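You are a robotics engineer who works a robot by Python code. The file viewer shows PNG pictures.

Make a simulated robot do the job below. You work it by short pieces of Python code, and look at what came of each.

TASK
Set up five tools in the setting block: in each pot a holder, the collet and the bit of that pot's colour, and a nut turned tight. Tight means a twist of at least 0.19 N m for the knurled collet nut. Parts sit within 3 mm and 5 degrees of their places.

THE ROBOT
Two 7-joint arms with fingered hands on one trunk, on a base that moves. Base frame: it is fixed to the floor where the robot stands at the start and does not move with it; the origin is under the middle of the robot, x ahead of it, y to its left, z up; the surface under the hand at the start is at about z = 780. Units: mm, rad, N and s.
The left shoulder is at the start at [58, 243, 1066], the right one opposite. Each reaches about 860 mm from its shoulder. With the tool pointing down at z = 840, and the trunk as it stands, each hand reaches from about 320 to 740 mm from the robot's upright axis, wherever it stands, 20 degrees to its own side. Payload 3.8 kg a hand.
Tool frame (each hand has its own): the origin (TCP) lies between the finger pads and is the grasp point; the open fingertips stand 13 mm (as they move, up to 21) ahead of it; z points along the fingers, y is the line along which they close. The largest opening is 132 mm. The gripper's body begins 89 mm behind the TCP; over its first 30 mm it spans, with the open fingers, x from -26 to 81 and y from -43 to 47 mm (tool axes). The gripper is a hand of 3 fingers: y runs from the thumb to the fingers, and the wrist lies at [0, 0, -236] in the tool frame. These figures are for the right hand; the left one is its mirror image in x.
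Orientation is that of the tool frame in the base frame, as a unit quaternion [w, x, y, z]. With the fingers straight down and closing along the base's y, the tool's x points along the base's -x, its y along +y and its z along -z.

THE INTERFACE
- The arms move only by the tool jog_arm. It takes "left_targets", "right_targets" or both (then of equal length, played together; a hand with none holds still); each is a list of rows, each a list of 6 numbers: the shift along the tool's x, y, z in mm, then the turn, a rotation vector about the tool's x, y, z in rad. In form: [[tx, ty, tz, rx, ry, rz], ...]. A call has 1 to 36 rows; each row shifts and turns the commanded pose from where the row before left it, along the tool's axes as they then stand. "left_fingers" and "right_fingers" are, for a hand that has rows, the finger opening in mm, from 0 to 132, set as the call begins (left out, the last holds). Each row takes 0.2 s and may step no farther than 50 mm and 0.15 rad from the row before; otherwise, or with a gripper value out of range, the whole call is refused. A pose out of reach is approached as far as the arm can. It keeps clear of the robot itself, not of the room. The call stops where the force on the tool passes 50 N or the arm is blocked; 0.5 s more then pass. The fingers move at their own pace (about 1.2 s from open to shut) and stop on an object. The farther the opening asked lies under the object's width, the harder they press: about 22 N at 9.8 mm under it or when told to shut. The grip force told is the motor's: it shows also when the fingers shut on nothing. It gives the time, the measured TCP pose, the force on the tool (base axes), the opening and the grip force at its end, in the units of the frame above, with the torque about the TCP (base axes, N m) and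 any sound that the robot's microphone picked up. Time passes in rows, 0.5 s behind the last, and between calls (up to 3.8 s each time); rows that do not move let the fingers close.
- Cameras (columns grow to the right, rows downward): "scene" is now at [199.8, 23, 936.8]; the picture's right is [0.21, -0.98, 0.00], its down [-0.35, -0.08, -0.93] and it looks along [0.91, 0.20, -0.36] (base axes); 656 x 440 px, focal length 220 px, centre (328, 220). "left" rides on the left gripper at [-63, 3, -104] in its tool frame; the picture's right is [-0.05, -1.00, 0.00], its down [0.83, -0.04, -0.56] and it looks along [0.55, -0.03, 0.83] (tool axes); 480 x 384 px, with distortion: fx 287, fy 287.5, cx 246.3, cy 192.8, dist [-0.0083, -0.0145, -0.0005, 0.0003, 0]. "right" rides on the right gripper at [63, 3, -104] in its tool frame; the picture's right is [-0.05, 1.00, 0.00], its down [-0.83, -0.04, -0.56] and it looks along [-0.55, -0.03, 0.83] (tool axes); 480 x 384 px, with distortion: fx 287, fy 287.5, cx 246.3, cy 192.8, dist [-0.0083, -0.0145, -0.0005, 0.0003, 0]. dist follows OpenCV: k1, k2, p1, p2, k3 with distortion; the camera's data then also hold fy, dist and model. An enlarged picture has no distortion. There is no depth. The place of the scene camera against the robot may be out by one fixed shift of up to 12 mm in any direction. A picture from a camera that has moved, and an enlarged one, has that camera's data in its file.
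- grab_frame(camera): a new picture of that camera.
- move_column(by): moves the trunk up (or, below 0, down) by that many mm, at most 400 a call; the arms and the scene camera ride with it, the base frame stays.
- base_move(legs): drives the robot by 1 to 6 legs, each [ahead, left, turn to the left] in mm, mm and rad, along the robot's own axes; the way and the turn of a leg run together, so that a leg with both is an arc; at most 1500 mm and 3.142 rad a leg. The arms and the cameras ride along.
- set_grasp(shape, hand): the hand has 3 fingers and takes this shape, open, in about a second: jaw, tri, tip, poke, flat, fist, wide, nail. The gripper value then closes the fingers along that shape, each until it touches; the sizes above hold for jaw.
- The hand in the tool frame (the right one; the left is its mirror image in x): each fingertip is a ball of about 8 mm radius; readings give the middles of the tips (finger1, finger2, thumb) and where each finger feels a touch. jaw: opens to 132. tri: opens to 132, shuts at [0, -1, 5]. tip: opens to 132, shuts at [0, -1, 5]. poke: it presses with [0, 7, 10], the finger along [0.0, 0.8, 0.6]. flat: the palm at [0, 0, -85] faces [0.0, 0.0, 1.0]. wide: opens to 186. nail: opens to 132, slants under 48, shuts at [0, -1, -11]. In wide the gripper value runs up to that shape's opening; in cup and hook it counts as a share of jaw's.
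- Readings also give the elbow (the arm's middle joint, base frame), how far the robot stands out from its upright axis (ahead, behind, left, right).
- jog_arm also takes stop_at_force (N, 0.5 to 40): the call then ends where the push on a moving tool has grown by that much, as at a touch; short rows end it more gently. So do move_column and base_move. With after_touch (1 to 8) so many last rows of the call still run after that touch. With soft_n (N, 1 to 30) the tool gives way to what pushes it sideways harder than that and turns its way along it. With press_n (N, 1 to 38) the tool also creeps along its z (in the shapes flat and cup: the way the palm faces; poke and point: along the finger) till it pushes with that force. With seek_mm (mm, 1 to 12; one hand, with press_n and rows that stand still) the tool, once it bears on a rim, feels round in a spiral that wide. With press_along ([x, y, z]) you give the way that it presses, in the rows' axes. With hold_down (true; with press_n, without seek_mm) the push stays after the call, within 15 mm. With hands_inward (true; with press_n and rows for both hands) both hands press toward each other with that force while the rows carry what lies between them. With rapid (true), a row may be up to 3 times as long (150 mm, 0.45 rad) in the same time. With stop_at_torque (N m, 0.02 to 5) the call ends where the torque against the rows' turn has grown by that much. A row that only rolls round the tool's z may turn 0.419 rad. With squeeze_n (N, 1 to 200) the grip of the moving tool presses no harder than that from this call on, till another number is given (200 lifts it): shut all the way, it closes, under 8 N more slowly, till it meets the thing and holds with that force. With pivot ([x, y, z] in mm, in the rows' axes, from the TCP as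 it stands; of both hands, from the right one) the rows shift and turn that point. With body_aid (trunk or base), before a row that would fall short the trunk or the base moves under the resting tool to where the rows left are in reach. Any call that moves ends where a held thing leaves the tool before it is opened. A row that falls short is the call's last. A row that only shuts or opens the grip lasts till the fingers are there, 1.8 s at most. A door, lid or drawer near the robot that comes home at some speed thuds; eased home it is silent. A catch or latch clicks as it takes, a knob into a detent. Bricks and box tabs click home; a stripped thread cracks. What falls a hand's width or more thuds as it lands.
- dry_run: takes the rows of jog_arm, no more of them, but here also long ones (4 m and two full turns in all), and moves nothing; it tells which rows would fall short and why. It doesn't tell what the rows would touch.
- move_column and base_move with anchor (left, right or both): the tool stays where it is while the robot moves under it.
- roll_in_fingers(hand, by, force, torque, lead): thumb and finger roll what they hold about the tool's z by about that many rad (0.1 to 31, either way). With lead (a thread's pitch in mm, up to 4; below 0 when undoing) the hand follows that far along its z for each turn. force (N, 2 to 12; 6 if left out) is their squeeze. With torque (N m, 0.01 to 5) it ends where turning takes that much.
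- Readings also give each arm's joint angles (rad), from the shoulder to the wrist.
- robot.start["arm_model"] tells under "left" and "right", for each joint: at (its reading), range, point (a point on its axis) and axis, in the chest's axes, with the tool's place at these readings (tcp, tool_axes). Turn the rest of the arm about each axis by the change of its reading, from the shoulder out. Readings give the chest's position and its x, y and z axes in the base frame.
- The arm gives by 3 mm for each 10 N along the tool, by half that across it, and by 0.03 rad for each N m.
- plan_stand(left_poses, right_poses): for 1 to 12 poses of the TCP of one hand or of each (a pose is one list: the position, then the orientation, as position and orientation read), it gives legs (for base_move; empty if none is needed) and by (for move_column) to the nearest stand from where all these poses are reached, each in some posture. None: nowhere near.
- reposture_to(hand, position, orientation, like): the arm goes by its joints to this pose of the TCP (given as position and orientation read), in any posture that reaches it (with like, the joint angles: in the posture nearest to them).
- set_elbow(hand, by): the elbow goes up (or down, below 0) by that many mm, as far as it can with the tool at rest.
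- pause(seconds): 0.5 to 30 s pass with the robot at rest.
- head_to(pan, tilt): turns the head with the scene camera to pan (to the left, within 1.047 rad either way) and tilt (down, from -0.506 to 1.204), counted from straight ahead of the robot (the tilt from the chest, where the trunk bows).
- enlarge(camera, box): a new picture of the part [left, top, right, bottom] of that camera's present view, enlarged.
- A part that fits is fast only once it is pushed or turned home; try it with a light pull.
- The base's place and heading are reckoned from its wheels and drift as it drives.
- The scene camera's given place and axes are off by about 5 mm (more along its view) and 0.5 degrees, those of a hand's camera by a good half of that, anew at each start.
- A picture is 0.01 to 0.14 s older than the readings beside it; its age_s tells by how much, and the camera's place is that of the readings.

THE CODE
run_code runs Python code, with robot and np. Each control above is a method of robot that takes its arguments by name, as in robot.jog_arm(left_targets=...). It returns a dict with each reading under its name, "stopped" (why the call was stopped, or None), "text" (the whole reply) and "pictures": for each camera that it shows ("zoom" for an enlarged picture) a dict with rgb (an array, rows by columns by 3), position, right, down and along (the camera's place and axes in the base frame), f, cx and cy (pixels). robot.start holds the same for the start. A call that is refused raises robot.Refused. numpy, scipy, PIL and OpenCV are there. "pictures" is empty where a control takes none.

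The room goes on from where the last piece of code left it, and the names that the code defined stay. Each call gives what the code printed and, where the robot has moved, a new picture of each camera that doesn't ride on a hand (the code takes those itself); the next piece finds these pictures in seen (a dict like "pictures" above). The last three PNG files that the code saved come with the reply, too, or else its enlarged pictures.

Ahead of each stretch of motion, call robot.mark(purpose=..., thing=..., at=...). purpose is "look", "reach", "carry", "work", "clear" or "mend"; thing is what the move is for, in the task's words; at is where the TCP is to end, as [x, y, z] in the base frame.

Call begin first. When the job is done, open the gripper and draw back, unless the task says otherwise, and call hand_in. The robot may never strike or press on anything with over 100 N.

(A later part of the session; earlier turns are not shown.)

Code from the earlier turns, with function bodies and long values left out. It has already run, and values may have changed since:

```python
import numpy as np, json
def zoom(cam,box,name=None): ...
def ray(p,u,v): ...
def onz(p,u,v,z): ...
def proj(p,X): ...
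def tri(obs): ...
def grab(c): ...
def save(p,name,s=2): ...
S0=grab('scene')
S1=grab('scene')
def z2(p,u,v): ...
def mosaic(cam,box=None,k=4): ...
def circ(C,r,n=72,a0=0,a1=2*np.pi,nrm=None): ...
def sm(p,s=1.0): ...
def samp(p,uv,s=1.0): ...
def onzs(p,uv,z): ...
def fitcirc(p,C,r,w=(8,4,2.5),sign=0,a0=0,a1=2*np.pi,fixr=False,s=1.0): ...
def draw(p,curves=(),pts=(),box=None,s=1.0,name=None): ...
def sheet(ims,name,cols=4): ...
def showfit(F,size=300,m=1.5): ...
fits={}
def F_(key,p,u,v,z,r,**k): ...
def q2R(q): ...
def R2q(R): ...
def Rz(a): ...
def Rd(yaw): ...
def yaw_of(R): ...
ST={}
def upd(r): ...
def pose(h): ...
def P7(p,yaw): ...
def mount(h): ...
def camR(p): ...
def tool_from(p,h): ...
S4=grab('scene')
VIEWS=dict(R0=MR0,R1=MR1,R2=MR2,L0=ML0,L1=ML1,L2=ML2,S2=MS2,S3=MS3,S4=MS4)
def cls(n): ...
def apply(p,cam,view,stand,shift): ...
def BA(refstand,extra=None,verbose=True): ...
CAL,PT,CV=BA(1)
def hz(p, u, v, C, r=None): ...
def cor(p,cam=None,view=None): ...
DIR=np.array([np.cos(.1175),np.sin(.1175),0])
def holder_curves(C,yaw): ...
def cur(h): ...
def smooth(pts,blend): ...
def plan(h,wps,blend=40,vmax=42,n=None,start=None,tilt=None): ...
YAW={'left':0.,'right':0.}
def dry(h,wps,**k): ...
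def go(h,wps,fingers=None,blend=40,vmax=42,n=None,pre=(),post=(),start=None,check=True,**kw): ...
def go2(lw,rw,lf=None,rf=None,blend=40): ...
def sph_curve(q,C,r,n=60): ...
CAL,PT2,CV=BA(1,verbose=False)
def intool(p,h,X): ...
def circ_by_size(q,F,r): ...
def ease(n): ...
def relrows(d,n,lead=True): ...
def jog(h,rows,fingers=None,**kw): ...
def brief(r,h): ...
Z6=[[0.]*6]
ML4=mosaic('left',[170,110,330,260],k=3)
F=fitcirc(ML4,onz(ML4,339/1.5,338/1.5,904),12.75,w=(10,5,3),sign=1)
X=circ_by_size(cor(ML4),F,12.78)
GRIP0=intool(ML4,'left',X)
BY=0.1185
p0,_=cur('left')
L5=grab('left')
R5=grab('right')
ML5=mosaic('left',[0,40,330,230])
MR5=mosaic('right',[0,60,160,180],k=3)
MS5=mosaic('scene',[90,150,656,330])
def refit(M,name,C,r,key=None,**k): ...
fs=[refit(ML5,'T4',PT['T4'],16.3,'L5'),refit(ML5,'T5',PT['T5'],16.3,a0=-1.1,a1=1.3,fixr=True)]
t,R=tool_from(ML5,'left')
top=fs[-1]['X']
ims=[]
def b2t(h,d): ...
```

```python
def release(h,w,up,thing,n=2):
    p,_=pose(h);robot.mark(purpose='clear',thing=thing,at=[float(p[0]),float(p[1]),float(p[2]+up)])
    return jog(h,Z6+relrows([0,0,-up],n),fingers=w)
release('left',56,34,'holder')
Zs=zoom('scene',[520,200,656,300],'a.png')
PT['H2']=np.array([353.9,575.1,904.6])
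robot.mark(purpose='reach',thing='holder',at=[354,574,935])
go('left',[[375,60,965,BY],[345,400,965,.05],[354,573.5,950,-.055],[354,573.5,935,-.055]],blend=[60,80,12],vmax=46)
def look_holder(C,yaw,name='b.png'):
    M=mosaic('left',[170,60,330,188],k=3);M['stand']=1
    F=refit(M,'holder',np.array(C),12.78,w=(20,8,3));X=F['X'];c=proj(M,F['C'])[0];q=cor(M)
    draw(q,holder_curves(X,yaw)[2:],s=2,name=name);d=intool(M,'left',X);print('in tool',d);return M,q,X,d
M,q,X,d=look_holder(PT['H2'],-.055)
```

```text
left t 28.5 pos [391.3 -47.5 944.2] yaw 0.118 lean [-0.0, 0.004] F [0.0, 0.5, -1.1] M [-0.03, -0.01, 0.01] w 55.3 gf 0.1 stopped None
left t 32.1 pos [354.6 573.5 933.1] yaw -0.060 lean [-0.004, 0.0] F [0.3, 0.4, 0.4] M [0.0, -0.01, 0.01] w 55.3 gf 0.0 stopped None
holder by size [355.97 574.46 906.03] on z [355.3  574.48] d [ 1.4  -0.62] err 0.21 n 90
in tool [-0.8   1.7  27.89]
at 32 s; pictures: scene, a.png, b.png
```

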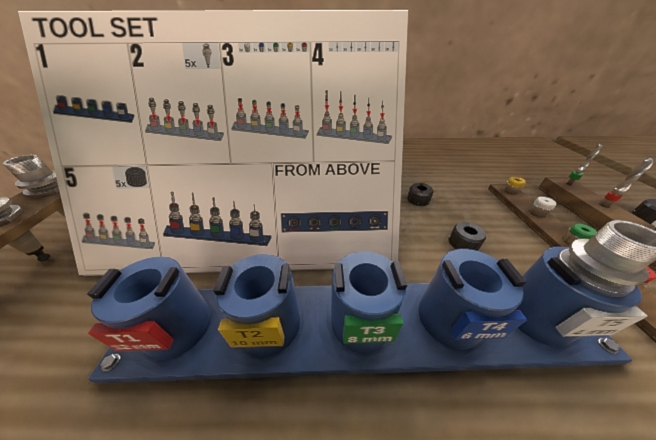

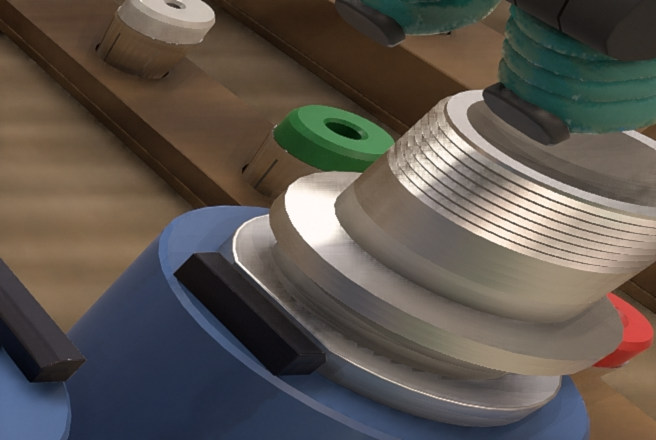

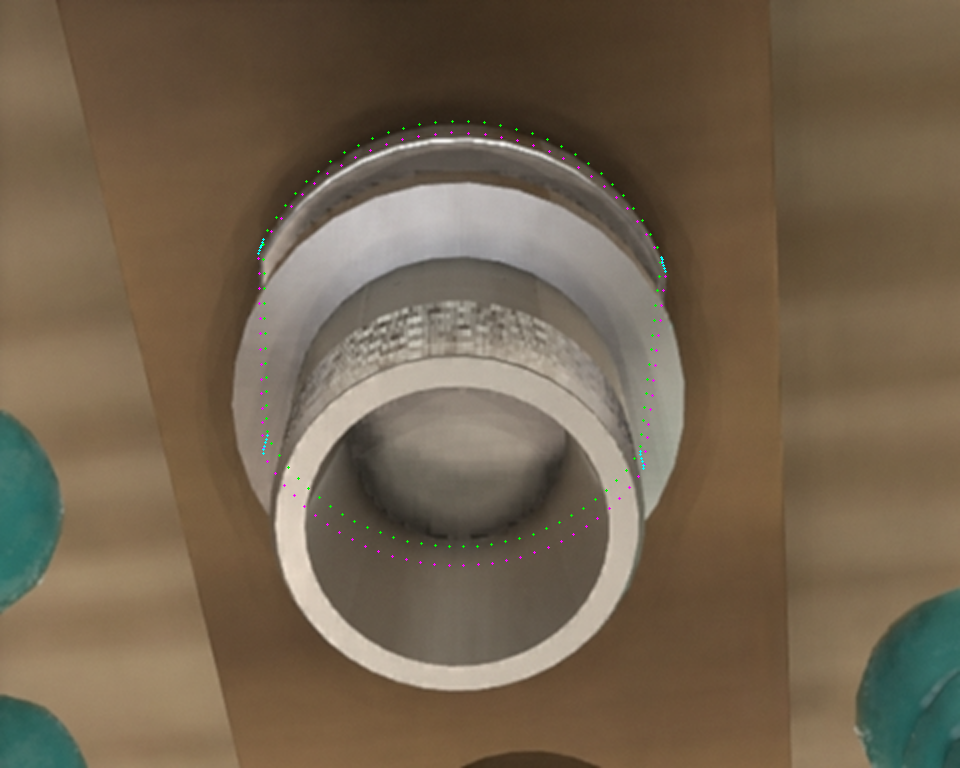

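```python
def pick_holder(d,rz=0):
    p,R=pose('left');s=np.array(d)-[0.3,2.6,-7]
    robot.mark(purpose='reach',thing='holder',at=(p+R@s).tolist())
    jog('left',relrows(np.r_[s,rz],3));r=jog('left',Z6,fingers=0,squeeze_n=20);return r
def carry_holder(T,via):
    G=PT[T]+[0.8,-2.8,0];p0,_=cur('left')
    robot.mark(purpose='carry',thing='holder',at=[G[0],G[1],911])
    wps=[[p0[0],p0[1],1003,YAW['left']]]+via+[[G[0],G[1],1006,BY],[G[0],G[1],945,BY]]
    go('left',wps,blend=[22]+[70]*len(via)+[18],vmax=40)
def check_holder(T,nb):
    M=mosaic('left',[0,30,340,240],k=3);M['stand']=1
    t,R=tool_from(M,'left');Ft=refit(M,'top',t+R@np.array([0.5,2.6,-6.5]),12.78);Fn=refit(M,nb,PT[nb],16.3)
    pot=Fn['Xz']+PT[T]-PT[nb];top=Ft['X'];q=cor(M)
    ax=top-[0,0,42]
    Ff=fitcirc(q,ax,22.7,w=(10,5,3),a0=BY-.9,a1=BY+.9,fixr=True)
    print('pot',pot,'top',top,'flange',Ff['C'],'in tool',intool(M,'left',top))
    keys=np.array([[x,s*21.1,z] for x in np.linspace(-12,12,9) for s in(-1,1) for z in(0,)])@Rz(BY).T+pot
    c=proj(q,ax)[0]
    draw(q,holder_curves(top,BY)[2:]+[keys,circ(pot,16.3,50)],box=[c[0]-220,c[1]-220,c[0]+220,c[1]+260],s=2,name='a.png')
    u=proj(cor(dict(grab('scene'),stand=1),'scene'),pot+[0,0,25])[0];u=np.clip(u,[80,55],[576,385])
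    zoom('scene',[u[0]-80,u[1]-55,u[0]+80,u[1]+55],'b.png')
    return pot,top
pick_holder(d)
carry_holder('T4',[[347,330,1006,BY]])
pot,top=check_holder('T4','T3')
```

```text
left t 33.0 pos [356.2 572.1 899.5] yaw -0.058 lean [-0.002, 0.0] F [0.1, -0.3, -0.2] M [0.01, 0.0, -0.01] w 55.3 gf 0.1 stopped None
left t 34.7 pos [356.7 571.9 899.1] yaw -0.058 lean [-0.002, 0.002] F [1.5, -0.3, 0.4] M [-0.01, 0.0, 0.02] w 22.0 gf 14.0 stopped None
   | left_touch: [[-7.3, 13.7, 4.3], [10.0, 18.0, 5.3], [1.9, -12.5, 3.9]]
left t 39.2 pos [382.1  47.1 946.1] yaw 0.124 lean [-0.002, -0.006] F [0.4, -0.5, -4.3] M [-0.04, -0.01, 0.02] w 21.3 gf 19.8 stopped None
   | left_touch: [[-7.9, 14.1, 4.5], [10.2, 16.8, 5.1], [0.9, -12.9, 3.8]]
top by size [377.9   51.31 950.59] on z [379.24  51.5 ] d [-1.42  1.14] err 0.81 n 90
T3 by size [366.35 144.69 870.26] on z [366.81 144.18] d [-1.    0.54] err 0.23 n 90
pot [378.04  49.78 871.34] top [377.9   51.31 950.59] flange [379.11  50.81 908.59] in tool [ 3.13  3.9  -4.44]
at 39 s; pictures: scene, a.png, b.png
```

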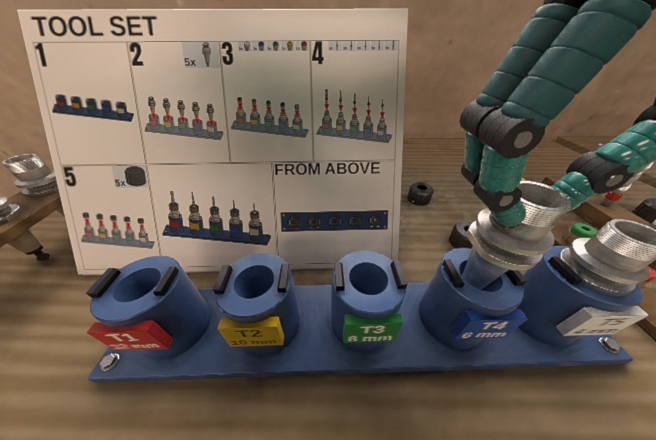

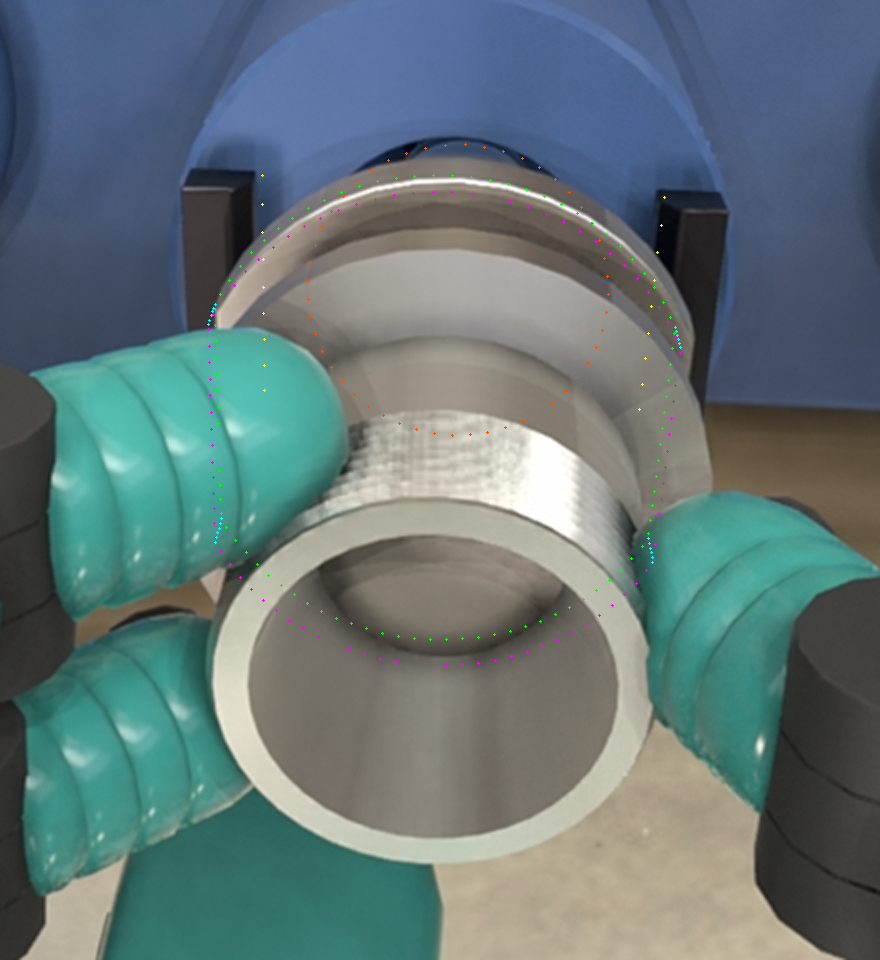

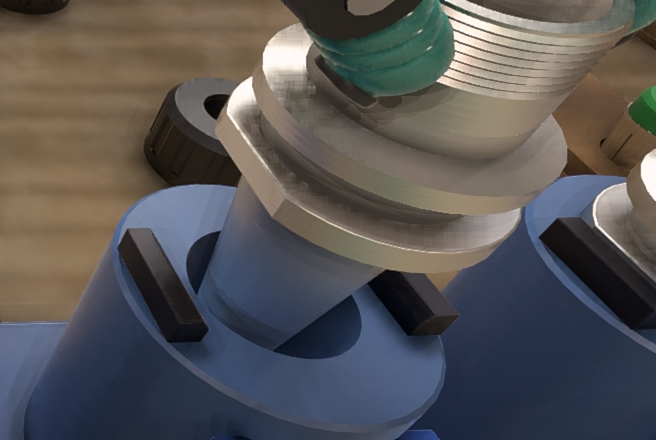

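```python
def seat_holder(dxy,dz,rz=0):
    jog('left',relrows(np.r_[b2t('left',[dxy[0],dxy[1],-(dz-11)]),rz],2))
    r=jog('left',[[0,0,4,0,0,0]]*5,stop_at_force=8);return r
def scene_at(X,name,hw=80):
    S=dict(grab('scene'),stand=STAND);u=proj(cor(S,'scene'),X)[0];hh=hw*440/656;u=np.clip(u,[hw,hh],[656-hw,440-hh])
    Z=zoom('scene',[int(u[0]-hw),int(u[1]-hh),int(u[0]+hw),int(u[1]+hh)],name);Z.update(cam='scene',stand=STAND);return Z
STAND=1
r=seat_holder([-0.8,0],34,0.004)
scene_at(PT['T4']+[0,0,20],'a.png');zoom('left',[170,90,330,230],'b.png');
```

```text
left t 40.1 pos [382.6  46.8 923.3] yaw 0.118 lean [0.002, -0.004] F [0.2, -0.1, -5.5] M [-0.02, -0.05, -0.04] w 21.3 gf 19.9 stopped None
   | left_touch: [[-7.7, 14.8, 4.9], [9.4, 16.0, 5.0], [0.7, -11.8, 4.2]]
left t 41.7 pos [382.4  46.6 910.2] yaw 0.118 lean [0.002, -0.004] F [0.4, -0.9, -4.5] M [0.01, 0.04, 0.01] w 22.2 gf 19.8 stopped stopped in row 5 (left hand): the force on the tool changed by as much as was asked; the commanded pose now lies on the row's line, as far along as the tool got
   | left_touch: [[-8.5, 13.3, 4.4], [10.4, 16.9, 4.9], [1.5, -11.7, 3.9]]
   | stopped in row 5 (left hand): the force on the tool changed by as much as was asked; the commanded pose now lies on the row's line, as far along as the tool got
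at 42 s; pictures: scene, a.png, b.png
```

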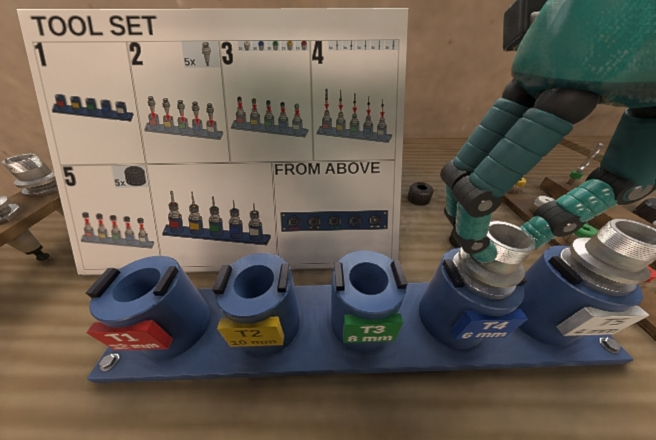

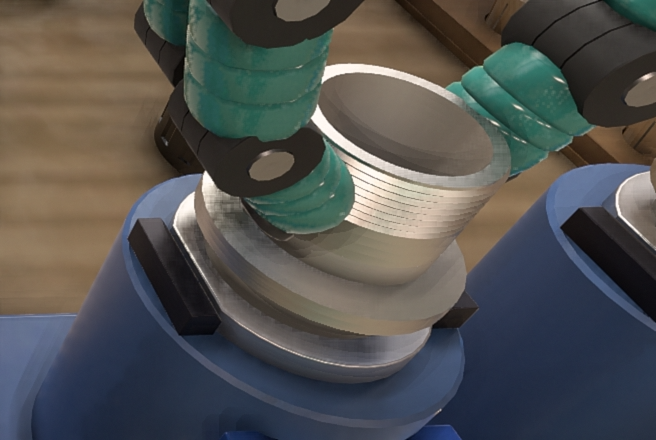

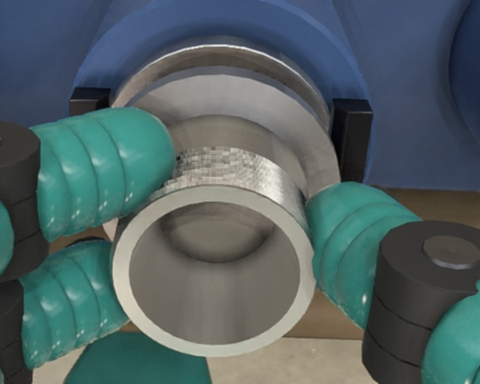

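```python
release('left',54,34,'holder')
S4c=cor(dict(S4,stand=1),'scene',CAL['vS4']);S0c=cor(dict(S0,stand=0),'scene');S1c=cor(dict(S1,stand=0),'scene')
print('TR',tri([(CV['R2'],860,1026),(CV['R0'],1300,1321),(S4c,584.5,30.5),(S0c,336,51)]))
print('TL',tri([(S4c,221.5,39),(S0c,85,61),(S1c,314,102)]))
print('BL',tri([(CV['R2'],1720,287),(CV['L2'],438,41),(S4c,205,239)]))
print('BR',tri([(CV['R2'],845,434),(CV['R0'],1166,576),(CV['R1'],937,423)]))
print('foot',tri([(CV['R0'],1194,900),(CV['R1'],966,726),(CV['S3'],54,442)]))
Z=scene_at(PT['T4']+[0,0,20],'a.png')
```

```text
left t 43.5 pos [382.1  46.8 944.7] yaw 0.118 lean [0.002, -0.004] F [0.4, 0.0, 0.2] M [-0.02, -0.01, -0.02] w 54.0 gf 0.1 stopped None
TR (array([ 597.51,  109.01, 1049.59]), [0.37, 0.75, 0.68, 0.84])
TL (array([ 544.55,  522.43, 1049.78]), [0.42, 0.63, 0.78])
BL (array([399.34, 508.07, 789.19]), [0.5, 0.54, 0.2])
BR (array([448.76,  91.26, 789.48]), [0.18, 0.29, 0.28])
foot (array([640.57, 113.59, 786.02]), [0.11, 0.32, 0.27])
at 44 s; pictures: scene, a.png
```

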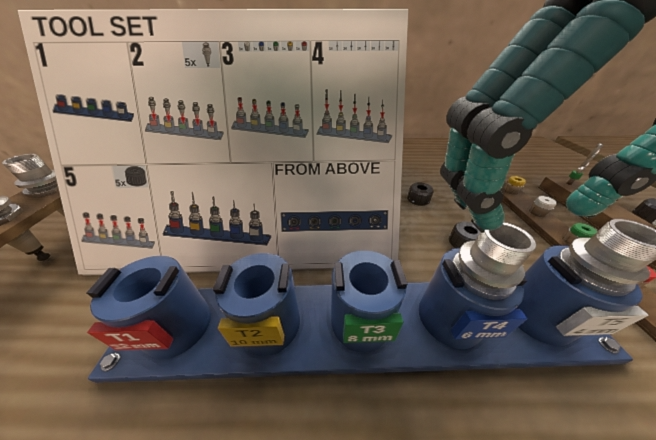

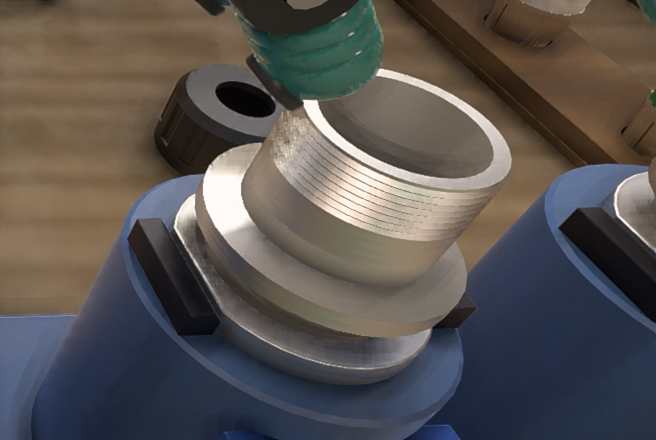

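```python
MS6=mosaic('scene',[420,0,656,260],k=3);MS6['stand']=1;q=cor(MS6)
t,R=cur('left')
g=[]
for x in(0,12):
    g.append(np.array([t+R@[x,y,z] for y in range(-80,81,20) for z in range(-140,21,20)]))
draw(q,g[:1],pts=[t+R@np.array(f) for f in ST['left_fingertips']],s=1.4,name='a.png')
L6=grab('left');save(L6,'b.png');R6=grab('right');save(R6,'c.png')
print(ST['left_fingertips'])
```

```text
[[-12.1, 35.5, 5.1], [12.3, 35.0, 4.9], [0.3, -36.2, 3.8]]
at 44 s; pictures: a.png, b.png, c.png
```

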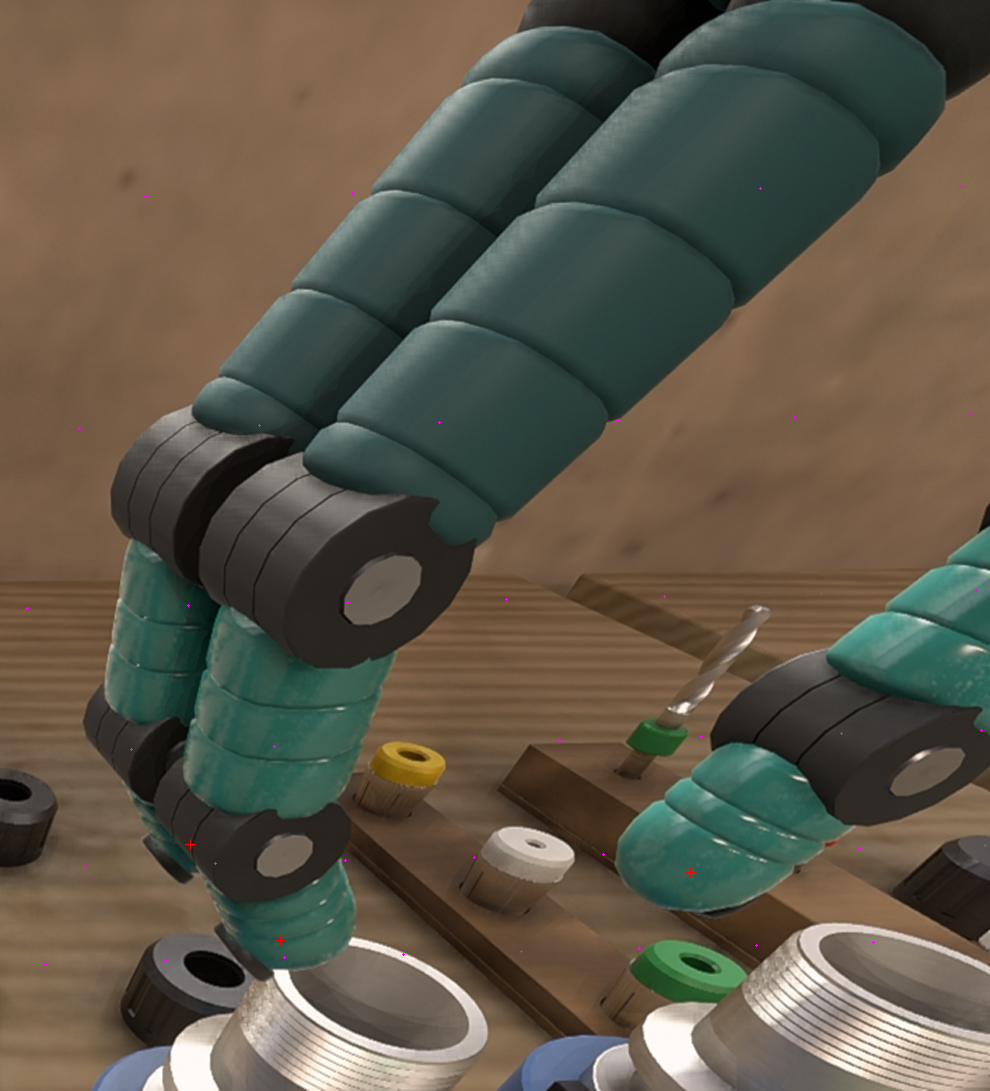

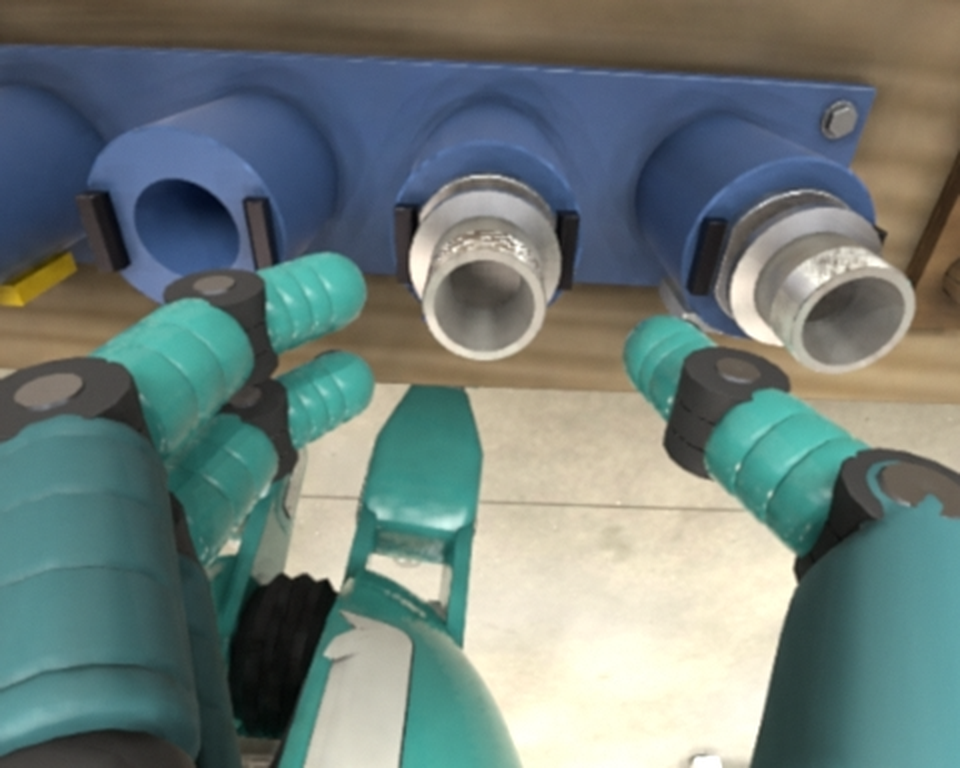

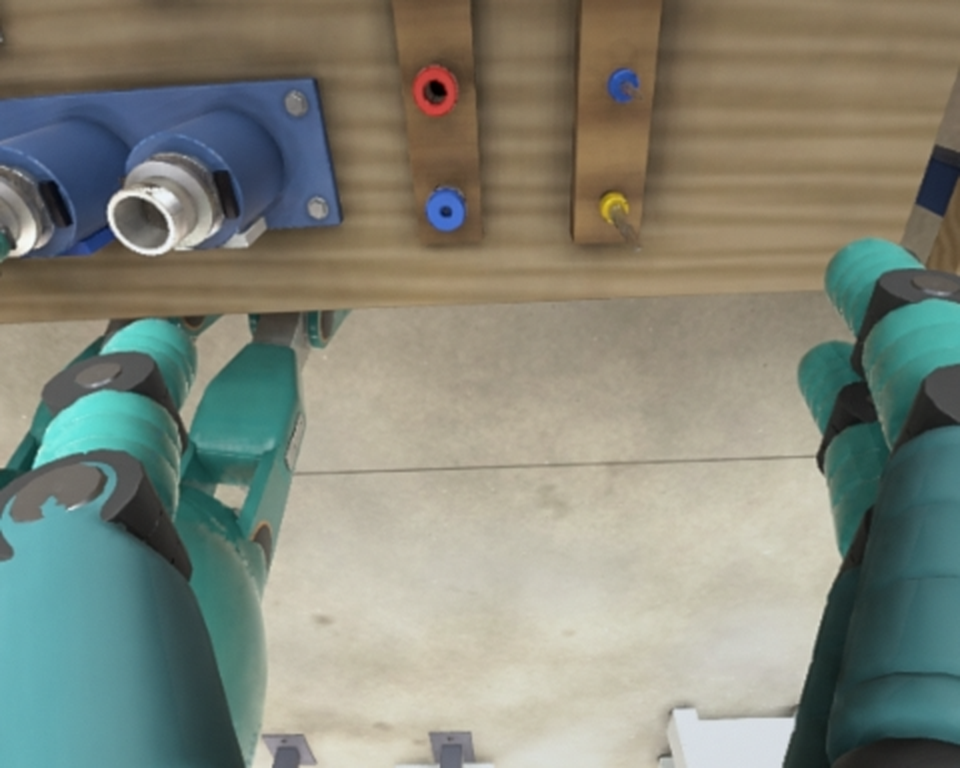

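```python
def on_toolx(q,u,v,t,R,x):
    o,d=ray(q,u,v);o=R.T@(o-t);d=R.T@d;return o+d*(x-o[0])/d[0]
for nm,uv,x in(('f mid',(382,589),21),('f dist',(284,856),20),('th dist',(928,768),9)): print(nm,on_toolx(q,uv[0]/1.4,uv[1]/1.4,t,R,x))
ql=cor(dict(L6,stand=1),'left');tl,Rl=tool_from(L6,'left')
for nm,uv,x in(('f mid',(50,391),-21),('f dist',(214,286),-20),('th dist',(738,370),-9),('th mid',(918,484),-10)): print(nm,on_toolx(ql,uv[0]/2,uv[1]/2,tl,Rl,x))
for i in (3,4,5): PT['H%d'%i]=np.array([354.6,574.8,904.8])+DIR*67.8*(i-2);print(PT['H%d'%i])
for H,T in(('H3','T3'),('H4','T2'),('H5','T1')):
  for y in(1.0,1.4):
    h=PT[H];G=PT[T]
    dry('left',[[350,400,965,.6],[365,590,960,y],[h[0],h[1],950,y],[h[0],h[1],898,y],[h[0],h[1],1003,y],[365,590,1006,y],[345,400,1006,y],[G[0],G[1],1006,y-.2],[G[0],G[1],910,y-.2]],vmax=70,blend=10)
```

```text
f mid [ 21.    55.02 -49.65]
f dist [ 20.    48.7  -16.03]
th dist [  9.   -42.2  -19.79]
f mid [-21.    56.66 -47.05]
f dist [-20.    50.44 -13.18]
th dist [ -9.   -42.81 -15.61]
th mid [-10.   -57.36 -45.83]
[421.93 582.75 904.8 ]
[489.27 590.7  904.8 ]
[556.6  598.64 904.8 ]
left 21 every row is in reach
left fingertips at the last pose, as now bent (base frame): [[351.0, 176.0, 906.0], [335.0, 159.0, 906.0], [394.0, 118.0, 907.0]]
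left 24 every row is in reach
left fingertips at the last pose, as now bent (base frame): [[340.0, 167.0, 906.0], [331.0, 145.0, 906.0], [402.0, 131.0, 907.0]]
left 22 every row is in reach
left fingertips at the last pose, as now bent (base frame): [[340.0, 271.0, 906.0], [323.0, 254.0, 906.0], [383.0, 213.0, 907.0]]
left 25 every row is in reach
left fingertips at the last pose, as now bent (base frame): [[329.0, 262.0, 906.0], [320.0, 239.0, 906.0], [390.0, 225.0, 907.0]]
left 23 every row is in reach
left fingertips at the last pose, as now bent (base frame): [[328.0, 365.0, 906.0], [312.0, 348.0, 906.0], [371.0, 307.0, 907.0]]
left 26 every row is in reach
left fingertips at the last pose, as now bent (base frame): [[317.0, 356.0, 906.0], [308.0, 334.0, 906.0], [379.0, 319.0, 907.0]]
at 44 s; pictures: scene
```

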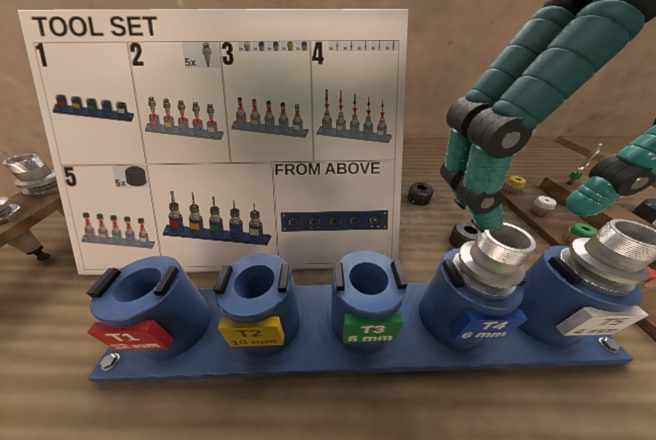

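```python
def to_holder(H,yaw=1.1):
    G=PT[H]-Rd(yaw)@np.array([0.3,2.6,0]);p0,_=pose('left')
    robot.mark(purpose='reach',thing='holder',at=[G[0],G[1],898])
    y0=YAW['left']
    wps=[[p0[0]-4,p0[1]+45,960,y0+(yaw-y0)*.1],[345,570,960,yaw],[G[0],G[1],950,yaw],[G[0],G[1],935,yaw]]
    go('left',wps,fingers=48,blend=[30,55,12],vmax=46)
to_holder('H3')
def look_holder(C,yaw,name='b.png'):
    M=mosaic('left',[170,60,330,188],k=3);M['stand']=1
    F=refit(M,'holder',np.array(C),12.78,w=(20,8,3));X=F['X'];q=cor(M)
    a=draw(q,holder_curves(X,yaw)[2:],s=2);b=draw(q,s=2);sheet([a,b],name);d=intool(M,'left',X);print('in tool',d);return M,q,X,d
M,q,X,d=look_holder(PT['H3'],.42)
save(grab('left'),'a.png')
```

```text
left t 47.0 pos [422.9 582.8 936.5] yaw 1.101 lean [0.0, 0.0] F [1.1, 0.9, 0.0] M [0.01, 0.01, 0.0] w 48.7 gf 0.1 stopped None
holder by size [421.11 583.2  905.03] on z [421.07 583.1 ] d [-0.86  0.35] err 0.21 n 90
in tool [-0.67  2.67 30.47]
at 47 s; pictures: scene, b.png, a.png
```

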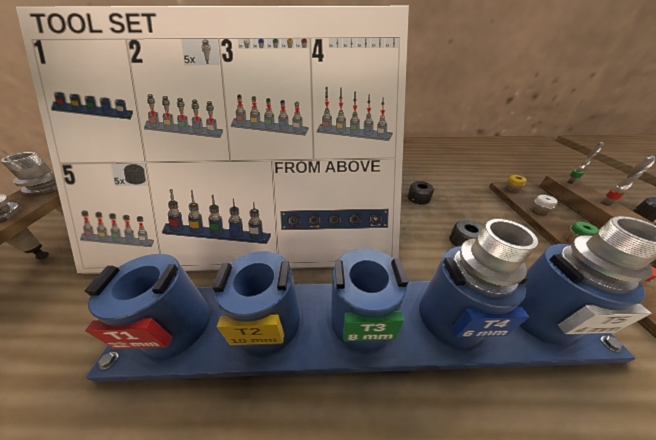

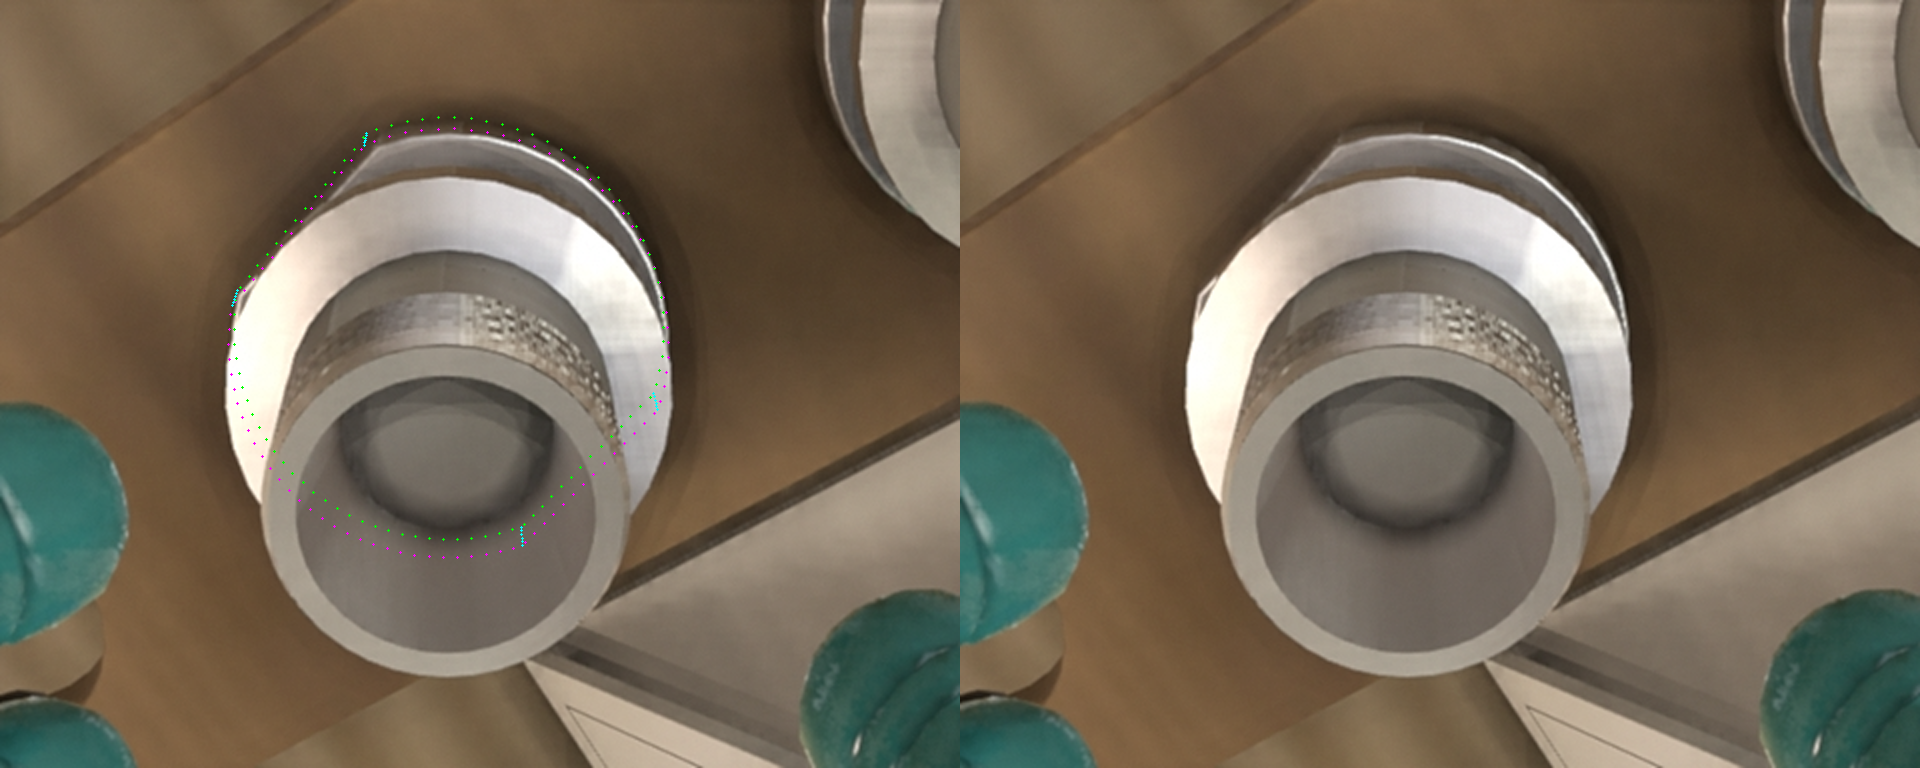

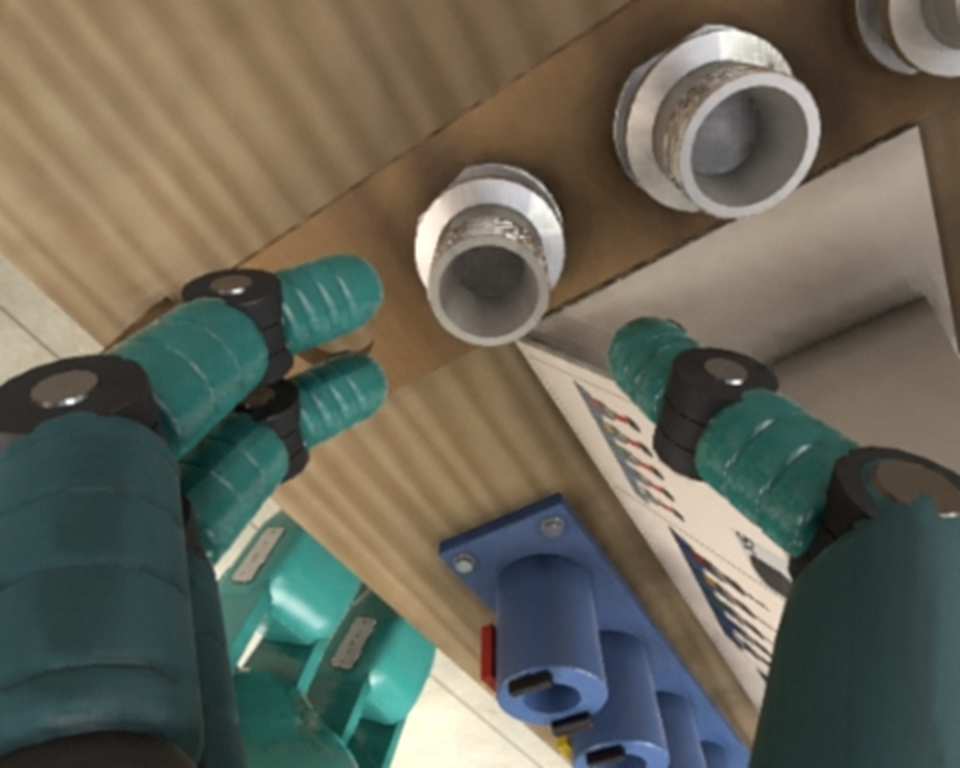

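```python
def flat_yaw(q,X,uvs,s=2):
    a,b=[onz(q,u/s,v/s,X[2]-40.5) for u,v in uvs];m=(a+b)/2-X
    y1=np.arctan2(*(a-b)[1::-1]);y2=np.arctan2(m[1],m[0])-np.pi/2
    w=lambda y:(y+np.pi/2)%np.pi-np.pi/2
    print('len',np.linalg.norm(a-b),'dist',np.hypot(*m[:2]),'yaw by direction',w(y1),'by place',w(y2));return (w(y1)+2*w(y2))/3
hy=flat_yaw(q,X,[(378,147),(241,297)])
def carry_holder(T,hy):
    y=YAW['left'];ye=BY+y-hy
    G=PT[T]-[0.6,0,0]-Rd(ye)@np.array([1.4,3.0,0]);p0,_=cur('left')
    robot.mark(purpose='carry',thing='holder',at=[G[0],G[1],911])
    wps=[[p0[0],p0[1],1003,y],[350,p0[1]-(p0[0]-350)*.118,1006,y],[G[0],G[1],1006,ye],[G[0],G[1],945,ye]]
    go('left',wps,blend=[22,50,18],vmax=40)
pick_holder(d)
carry_holder('T3',hy)
save(grab('left'),'a.png');Z=scene_at(PT['T3']+[0,0,25],'b.png')
```

```text
len 20.710784899058876 dist 19.800457440872574 yaw by direction 0.37311965199222863 by place 0.3692214722879834
left t 47.8 pos [423.5 581.9 898.1] yaw 1.100 lean [0.002, 0.001] F [-0.5, -0.3, 0.0] M [0.0, 0.02, 0.01] w 48.7 gf 0.1 stopped None
left t 49.6 pos [423.2 582.1 898. ] yaw 1.103 lean [0.0, 0.0] F [-0.6, 0.3, -0.5] M [0.06, 0.01, 0.0] w 24.3 gf 14.1 stopped None
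   | left_touch: [[-9.2, 13.5, 5.3], [9.0, 16.0, 5.0], [-0.4, -13.0, 3.6]]
left t 53.6 pos [371.5 141.8 944.9] yaw 0.849 lean [0.001, -0.002] F [0.0, 0.5, -5.4] M [-0.01, -0.01, 0.02] w 22.2 gf 19.7 stopped None
   | left_touch: [[-9.1, 14.5, 5.5], [8.3, 14.8, 5.7], [1.0, -14.0, 4.0]]
at 54 s; pictures: scene, a.png, b.png
```

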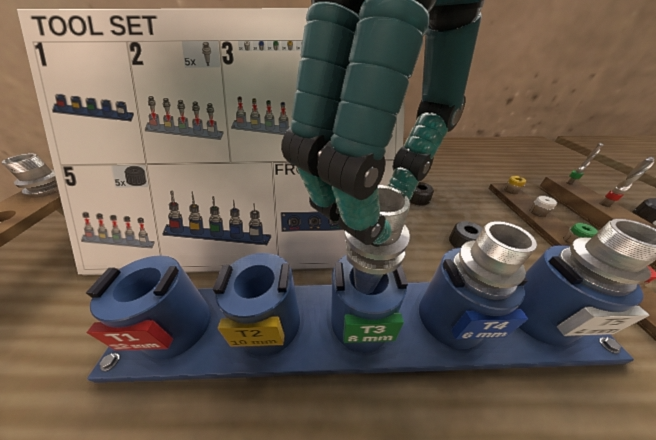

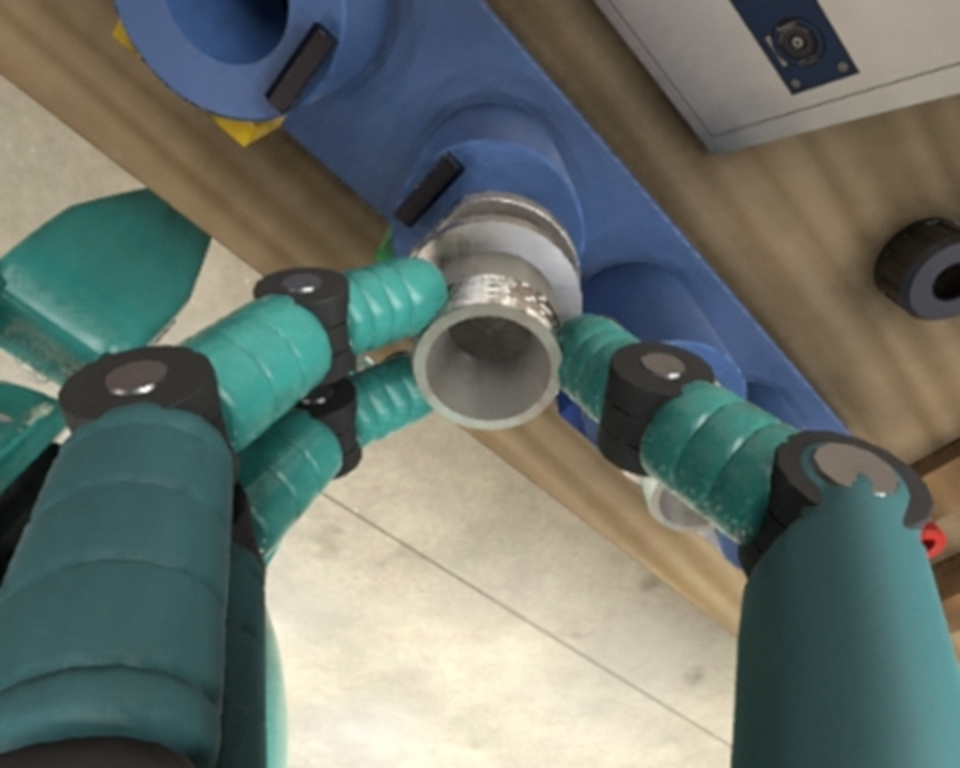

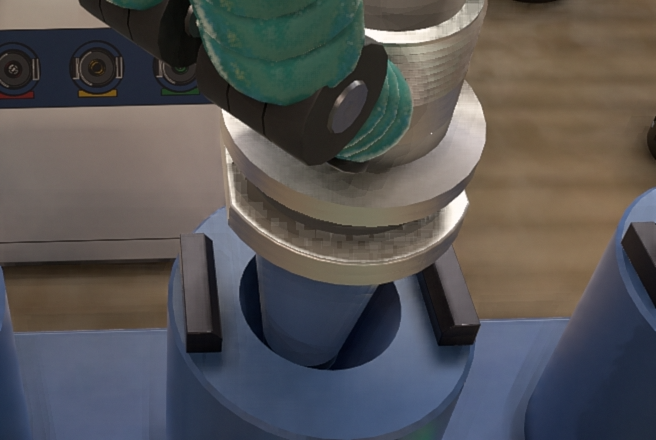

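```python
def check_holder2(T):
    M=mosaic('left',[165,40,325,230],k=3);M['stand']=1
    t,R=tool_from(M,'left');Ft=refit(M,'top',t+R@np.array([0.5,2.6,-6.5]),12.78);top=Ft['X'];q=cor(M);y=yaw_of(R)
    Fp=fitcirc(q,PT[T],32,w=(14,6,3),a0=y-.75,a1=y+.75,fixr=True);pot=Fp['C']
    Ff=fitcirc(q,top-[0,0,41],22.3,w=(10,5,3),a0=y-.8,a1=y+.3,fixr=True)
    print('pot',pot,'top',top,'flange',Ff['C'],'in tool',intool(M,'left',top))
    keys=np.array([[x,s*21.1,0] for x in np.linspace(-12,12,9) for s in(-1,1)])@Rz(BY).T
    c=proj(q,top-[0,0,42])[0]
    a=draw(q,holder_curves(top,BY)[2:]+[keys+pot,circ(pot,32,80)],box=[c[0]-220,c[1]-260,c[0]+220,c[1]+200],s=1.7)
    Z=scene_at(PT[T]+[0,0,25],None);qs=cor(Z)
    Fs=fitcirc(qs,PT[T],16.3,w=(8,4,2),sign=1,a0=np.pi-1.2,a1=np.pi+1.2,fixr=True);ps=Fs['C']
    b=draw(qs,holder_curves(top-pot+ps,BY)[2:]+[keys+ps,circ(ps,16.3,40)],box=[100,0,560,440],s=1.8)
    sheet([a,b],'a.png');print('top-pot',top-pot,'scene pot',ps-PT[T]);return pot,top
pot,top=check_holder2('T3')
```

```text
top by size [369.36 143.02 948.91] on z [370.03 143.83] d [0.86 0.75] err 0.63 n 90
pot [367.39 141.99 871.34] top [369.36 143.02 948.91] flange [370.32 143.73 907.91] in tool [ 0.43  2.42 -4.84]
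top-pot [ 1.98  1.02 77.56] scene pot [ 0.87 -0.58  0.  ]
at 54 s; pictures: a.png
```

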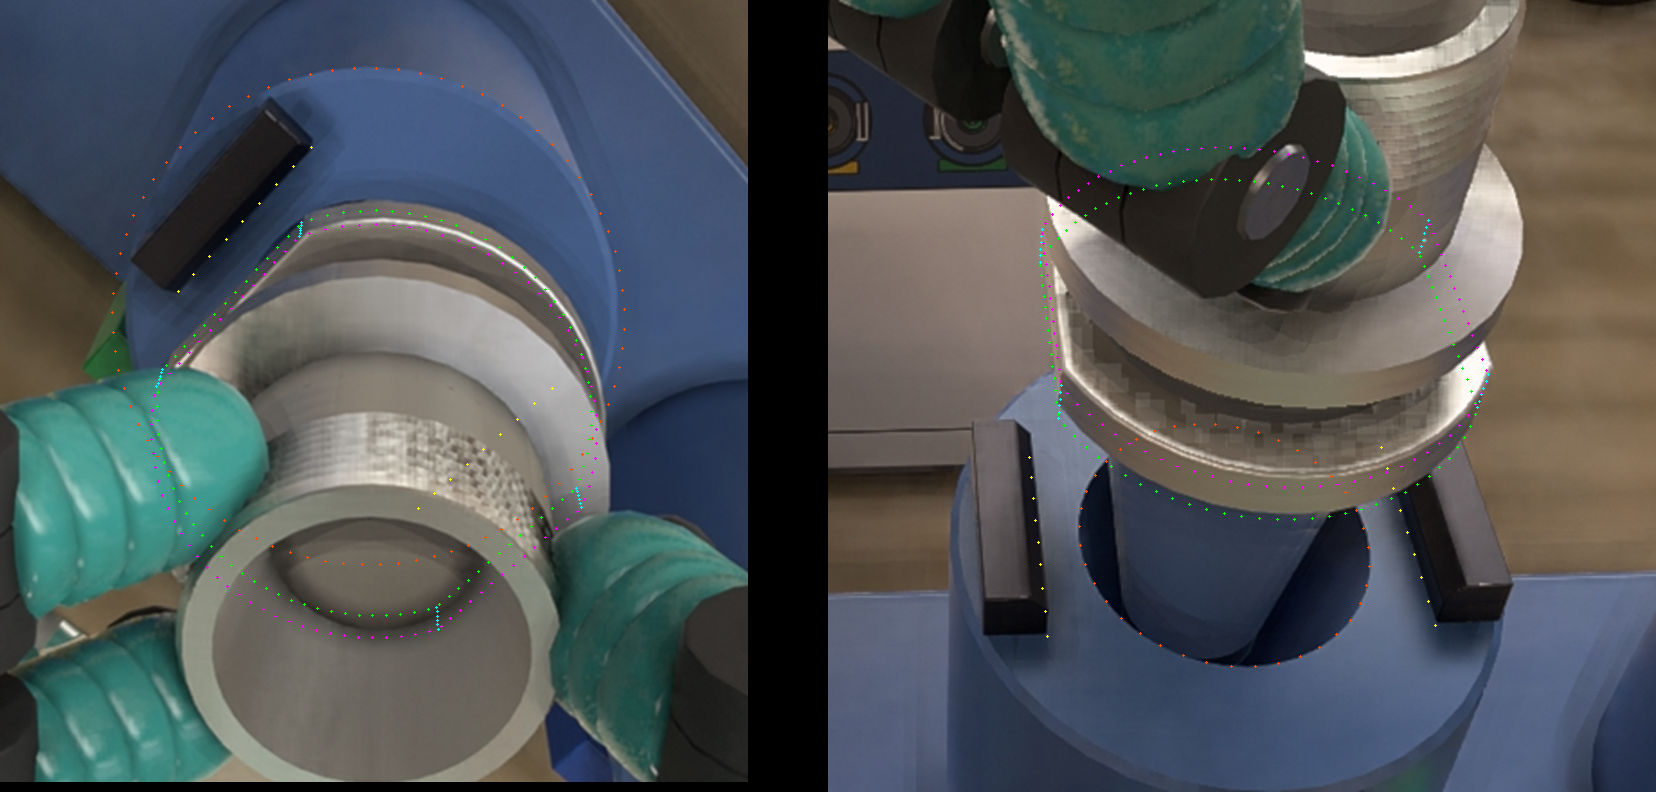

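```python
r=seat_holder([-2,-0.7],33.5)
scene_at(PT['T3']+[0,0,20],'a.png');
```

```text
left t 54.5 pos [370.4 142.8 922.4] yaw 0.849 lean [-0.001, -0.003] F [0.2, -0.5, -4.1] M [-0.03, -0.02, -0.01] w 22.2 gf 20.6 stopped None
   | left_touch: [[-8.9, 13.8, 4.9], [9.4, 15.0, 5.9], [0.1, -14.1, 3.5]]
left t 56.0 pos [370.  142.6 911.3] yaw 0.849 lean [-0.001, -0.003] F [-0.5, 1.0, -2.7] M [-0.02, 0.03, -0.04] w 22.6 gf 20.3 stopped stopped in row 5 (left hand): the force on the tool changed by as much as was asked; the commanded pose now lies on the row's line, as far along as the tool got
   | left_touch: [[-8.9, 14.1, 4.5], [8.7, 14.2, 5.5], [-0.6, -14.1, 4.3]]
   | stopped in row 5 (left hand): the force on the tool changed by as much as was asked; the commanded pose now lies on the row's line, as far along as the tool got
at 56 s; pictures: scene, a.png
```

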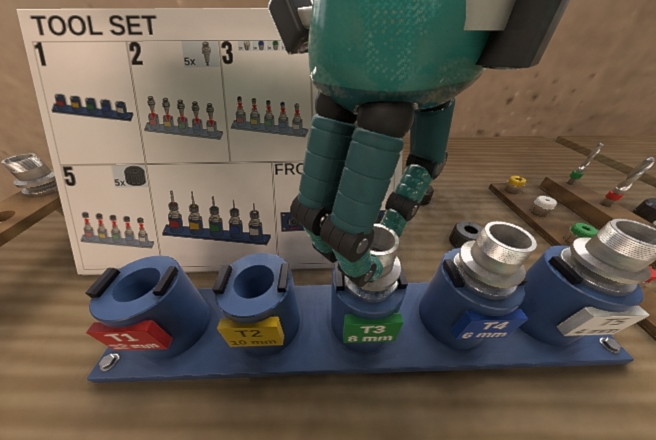

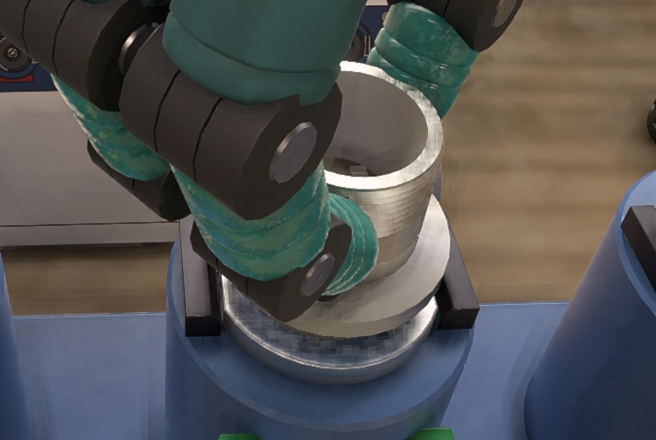

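```python
MS7=mosaic('scene',[240,0,620,200],k=3);MS7['stand']=1;q=cor(MS7);t,R=cur('left');t7,R7=t,R
cs=[]
for z in(-89,-119):
    cs.append(np.array([t+R@[x,y,z] for x in np.linspace(-81,26,30) for y in(-43,47)]+[t+R@[x,y,z] for y in np.linspace(-43,47,25) for x in(-81,26)]))
draw(q,cs,s=1.3,name='a.png')
save(grab('right'),'b.png')
```

```text
at 56 s; pictures: a.png, b.png
```

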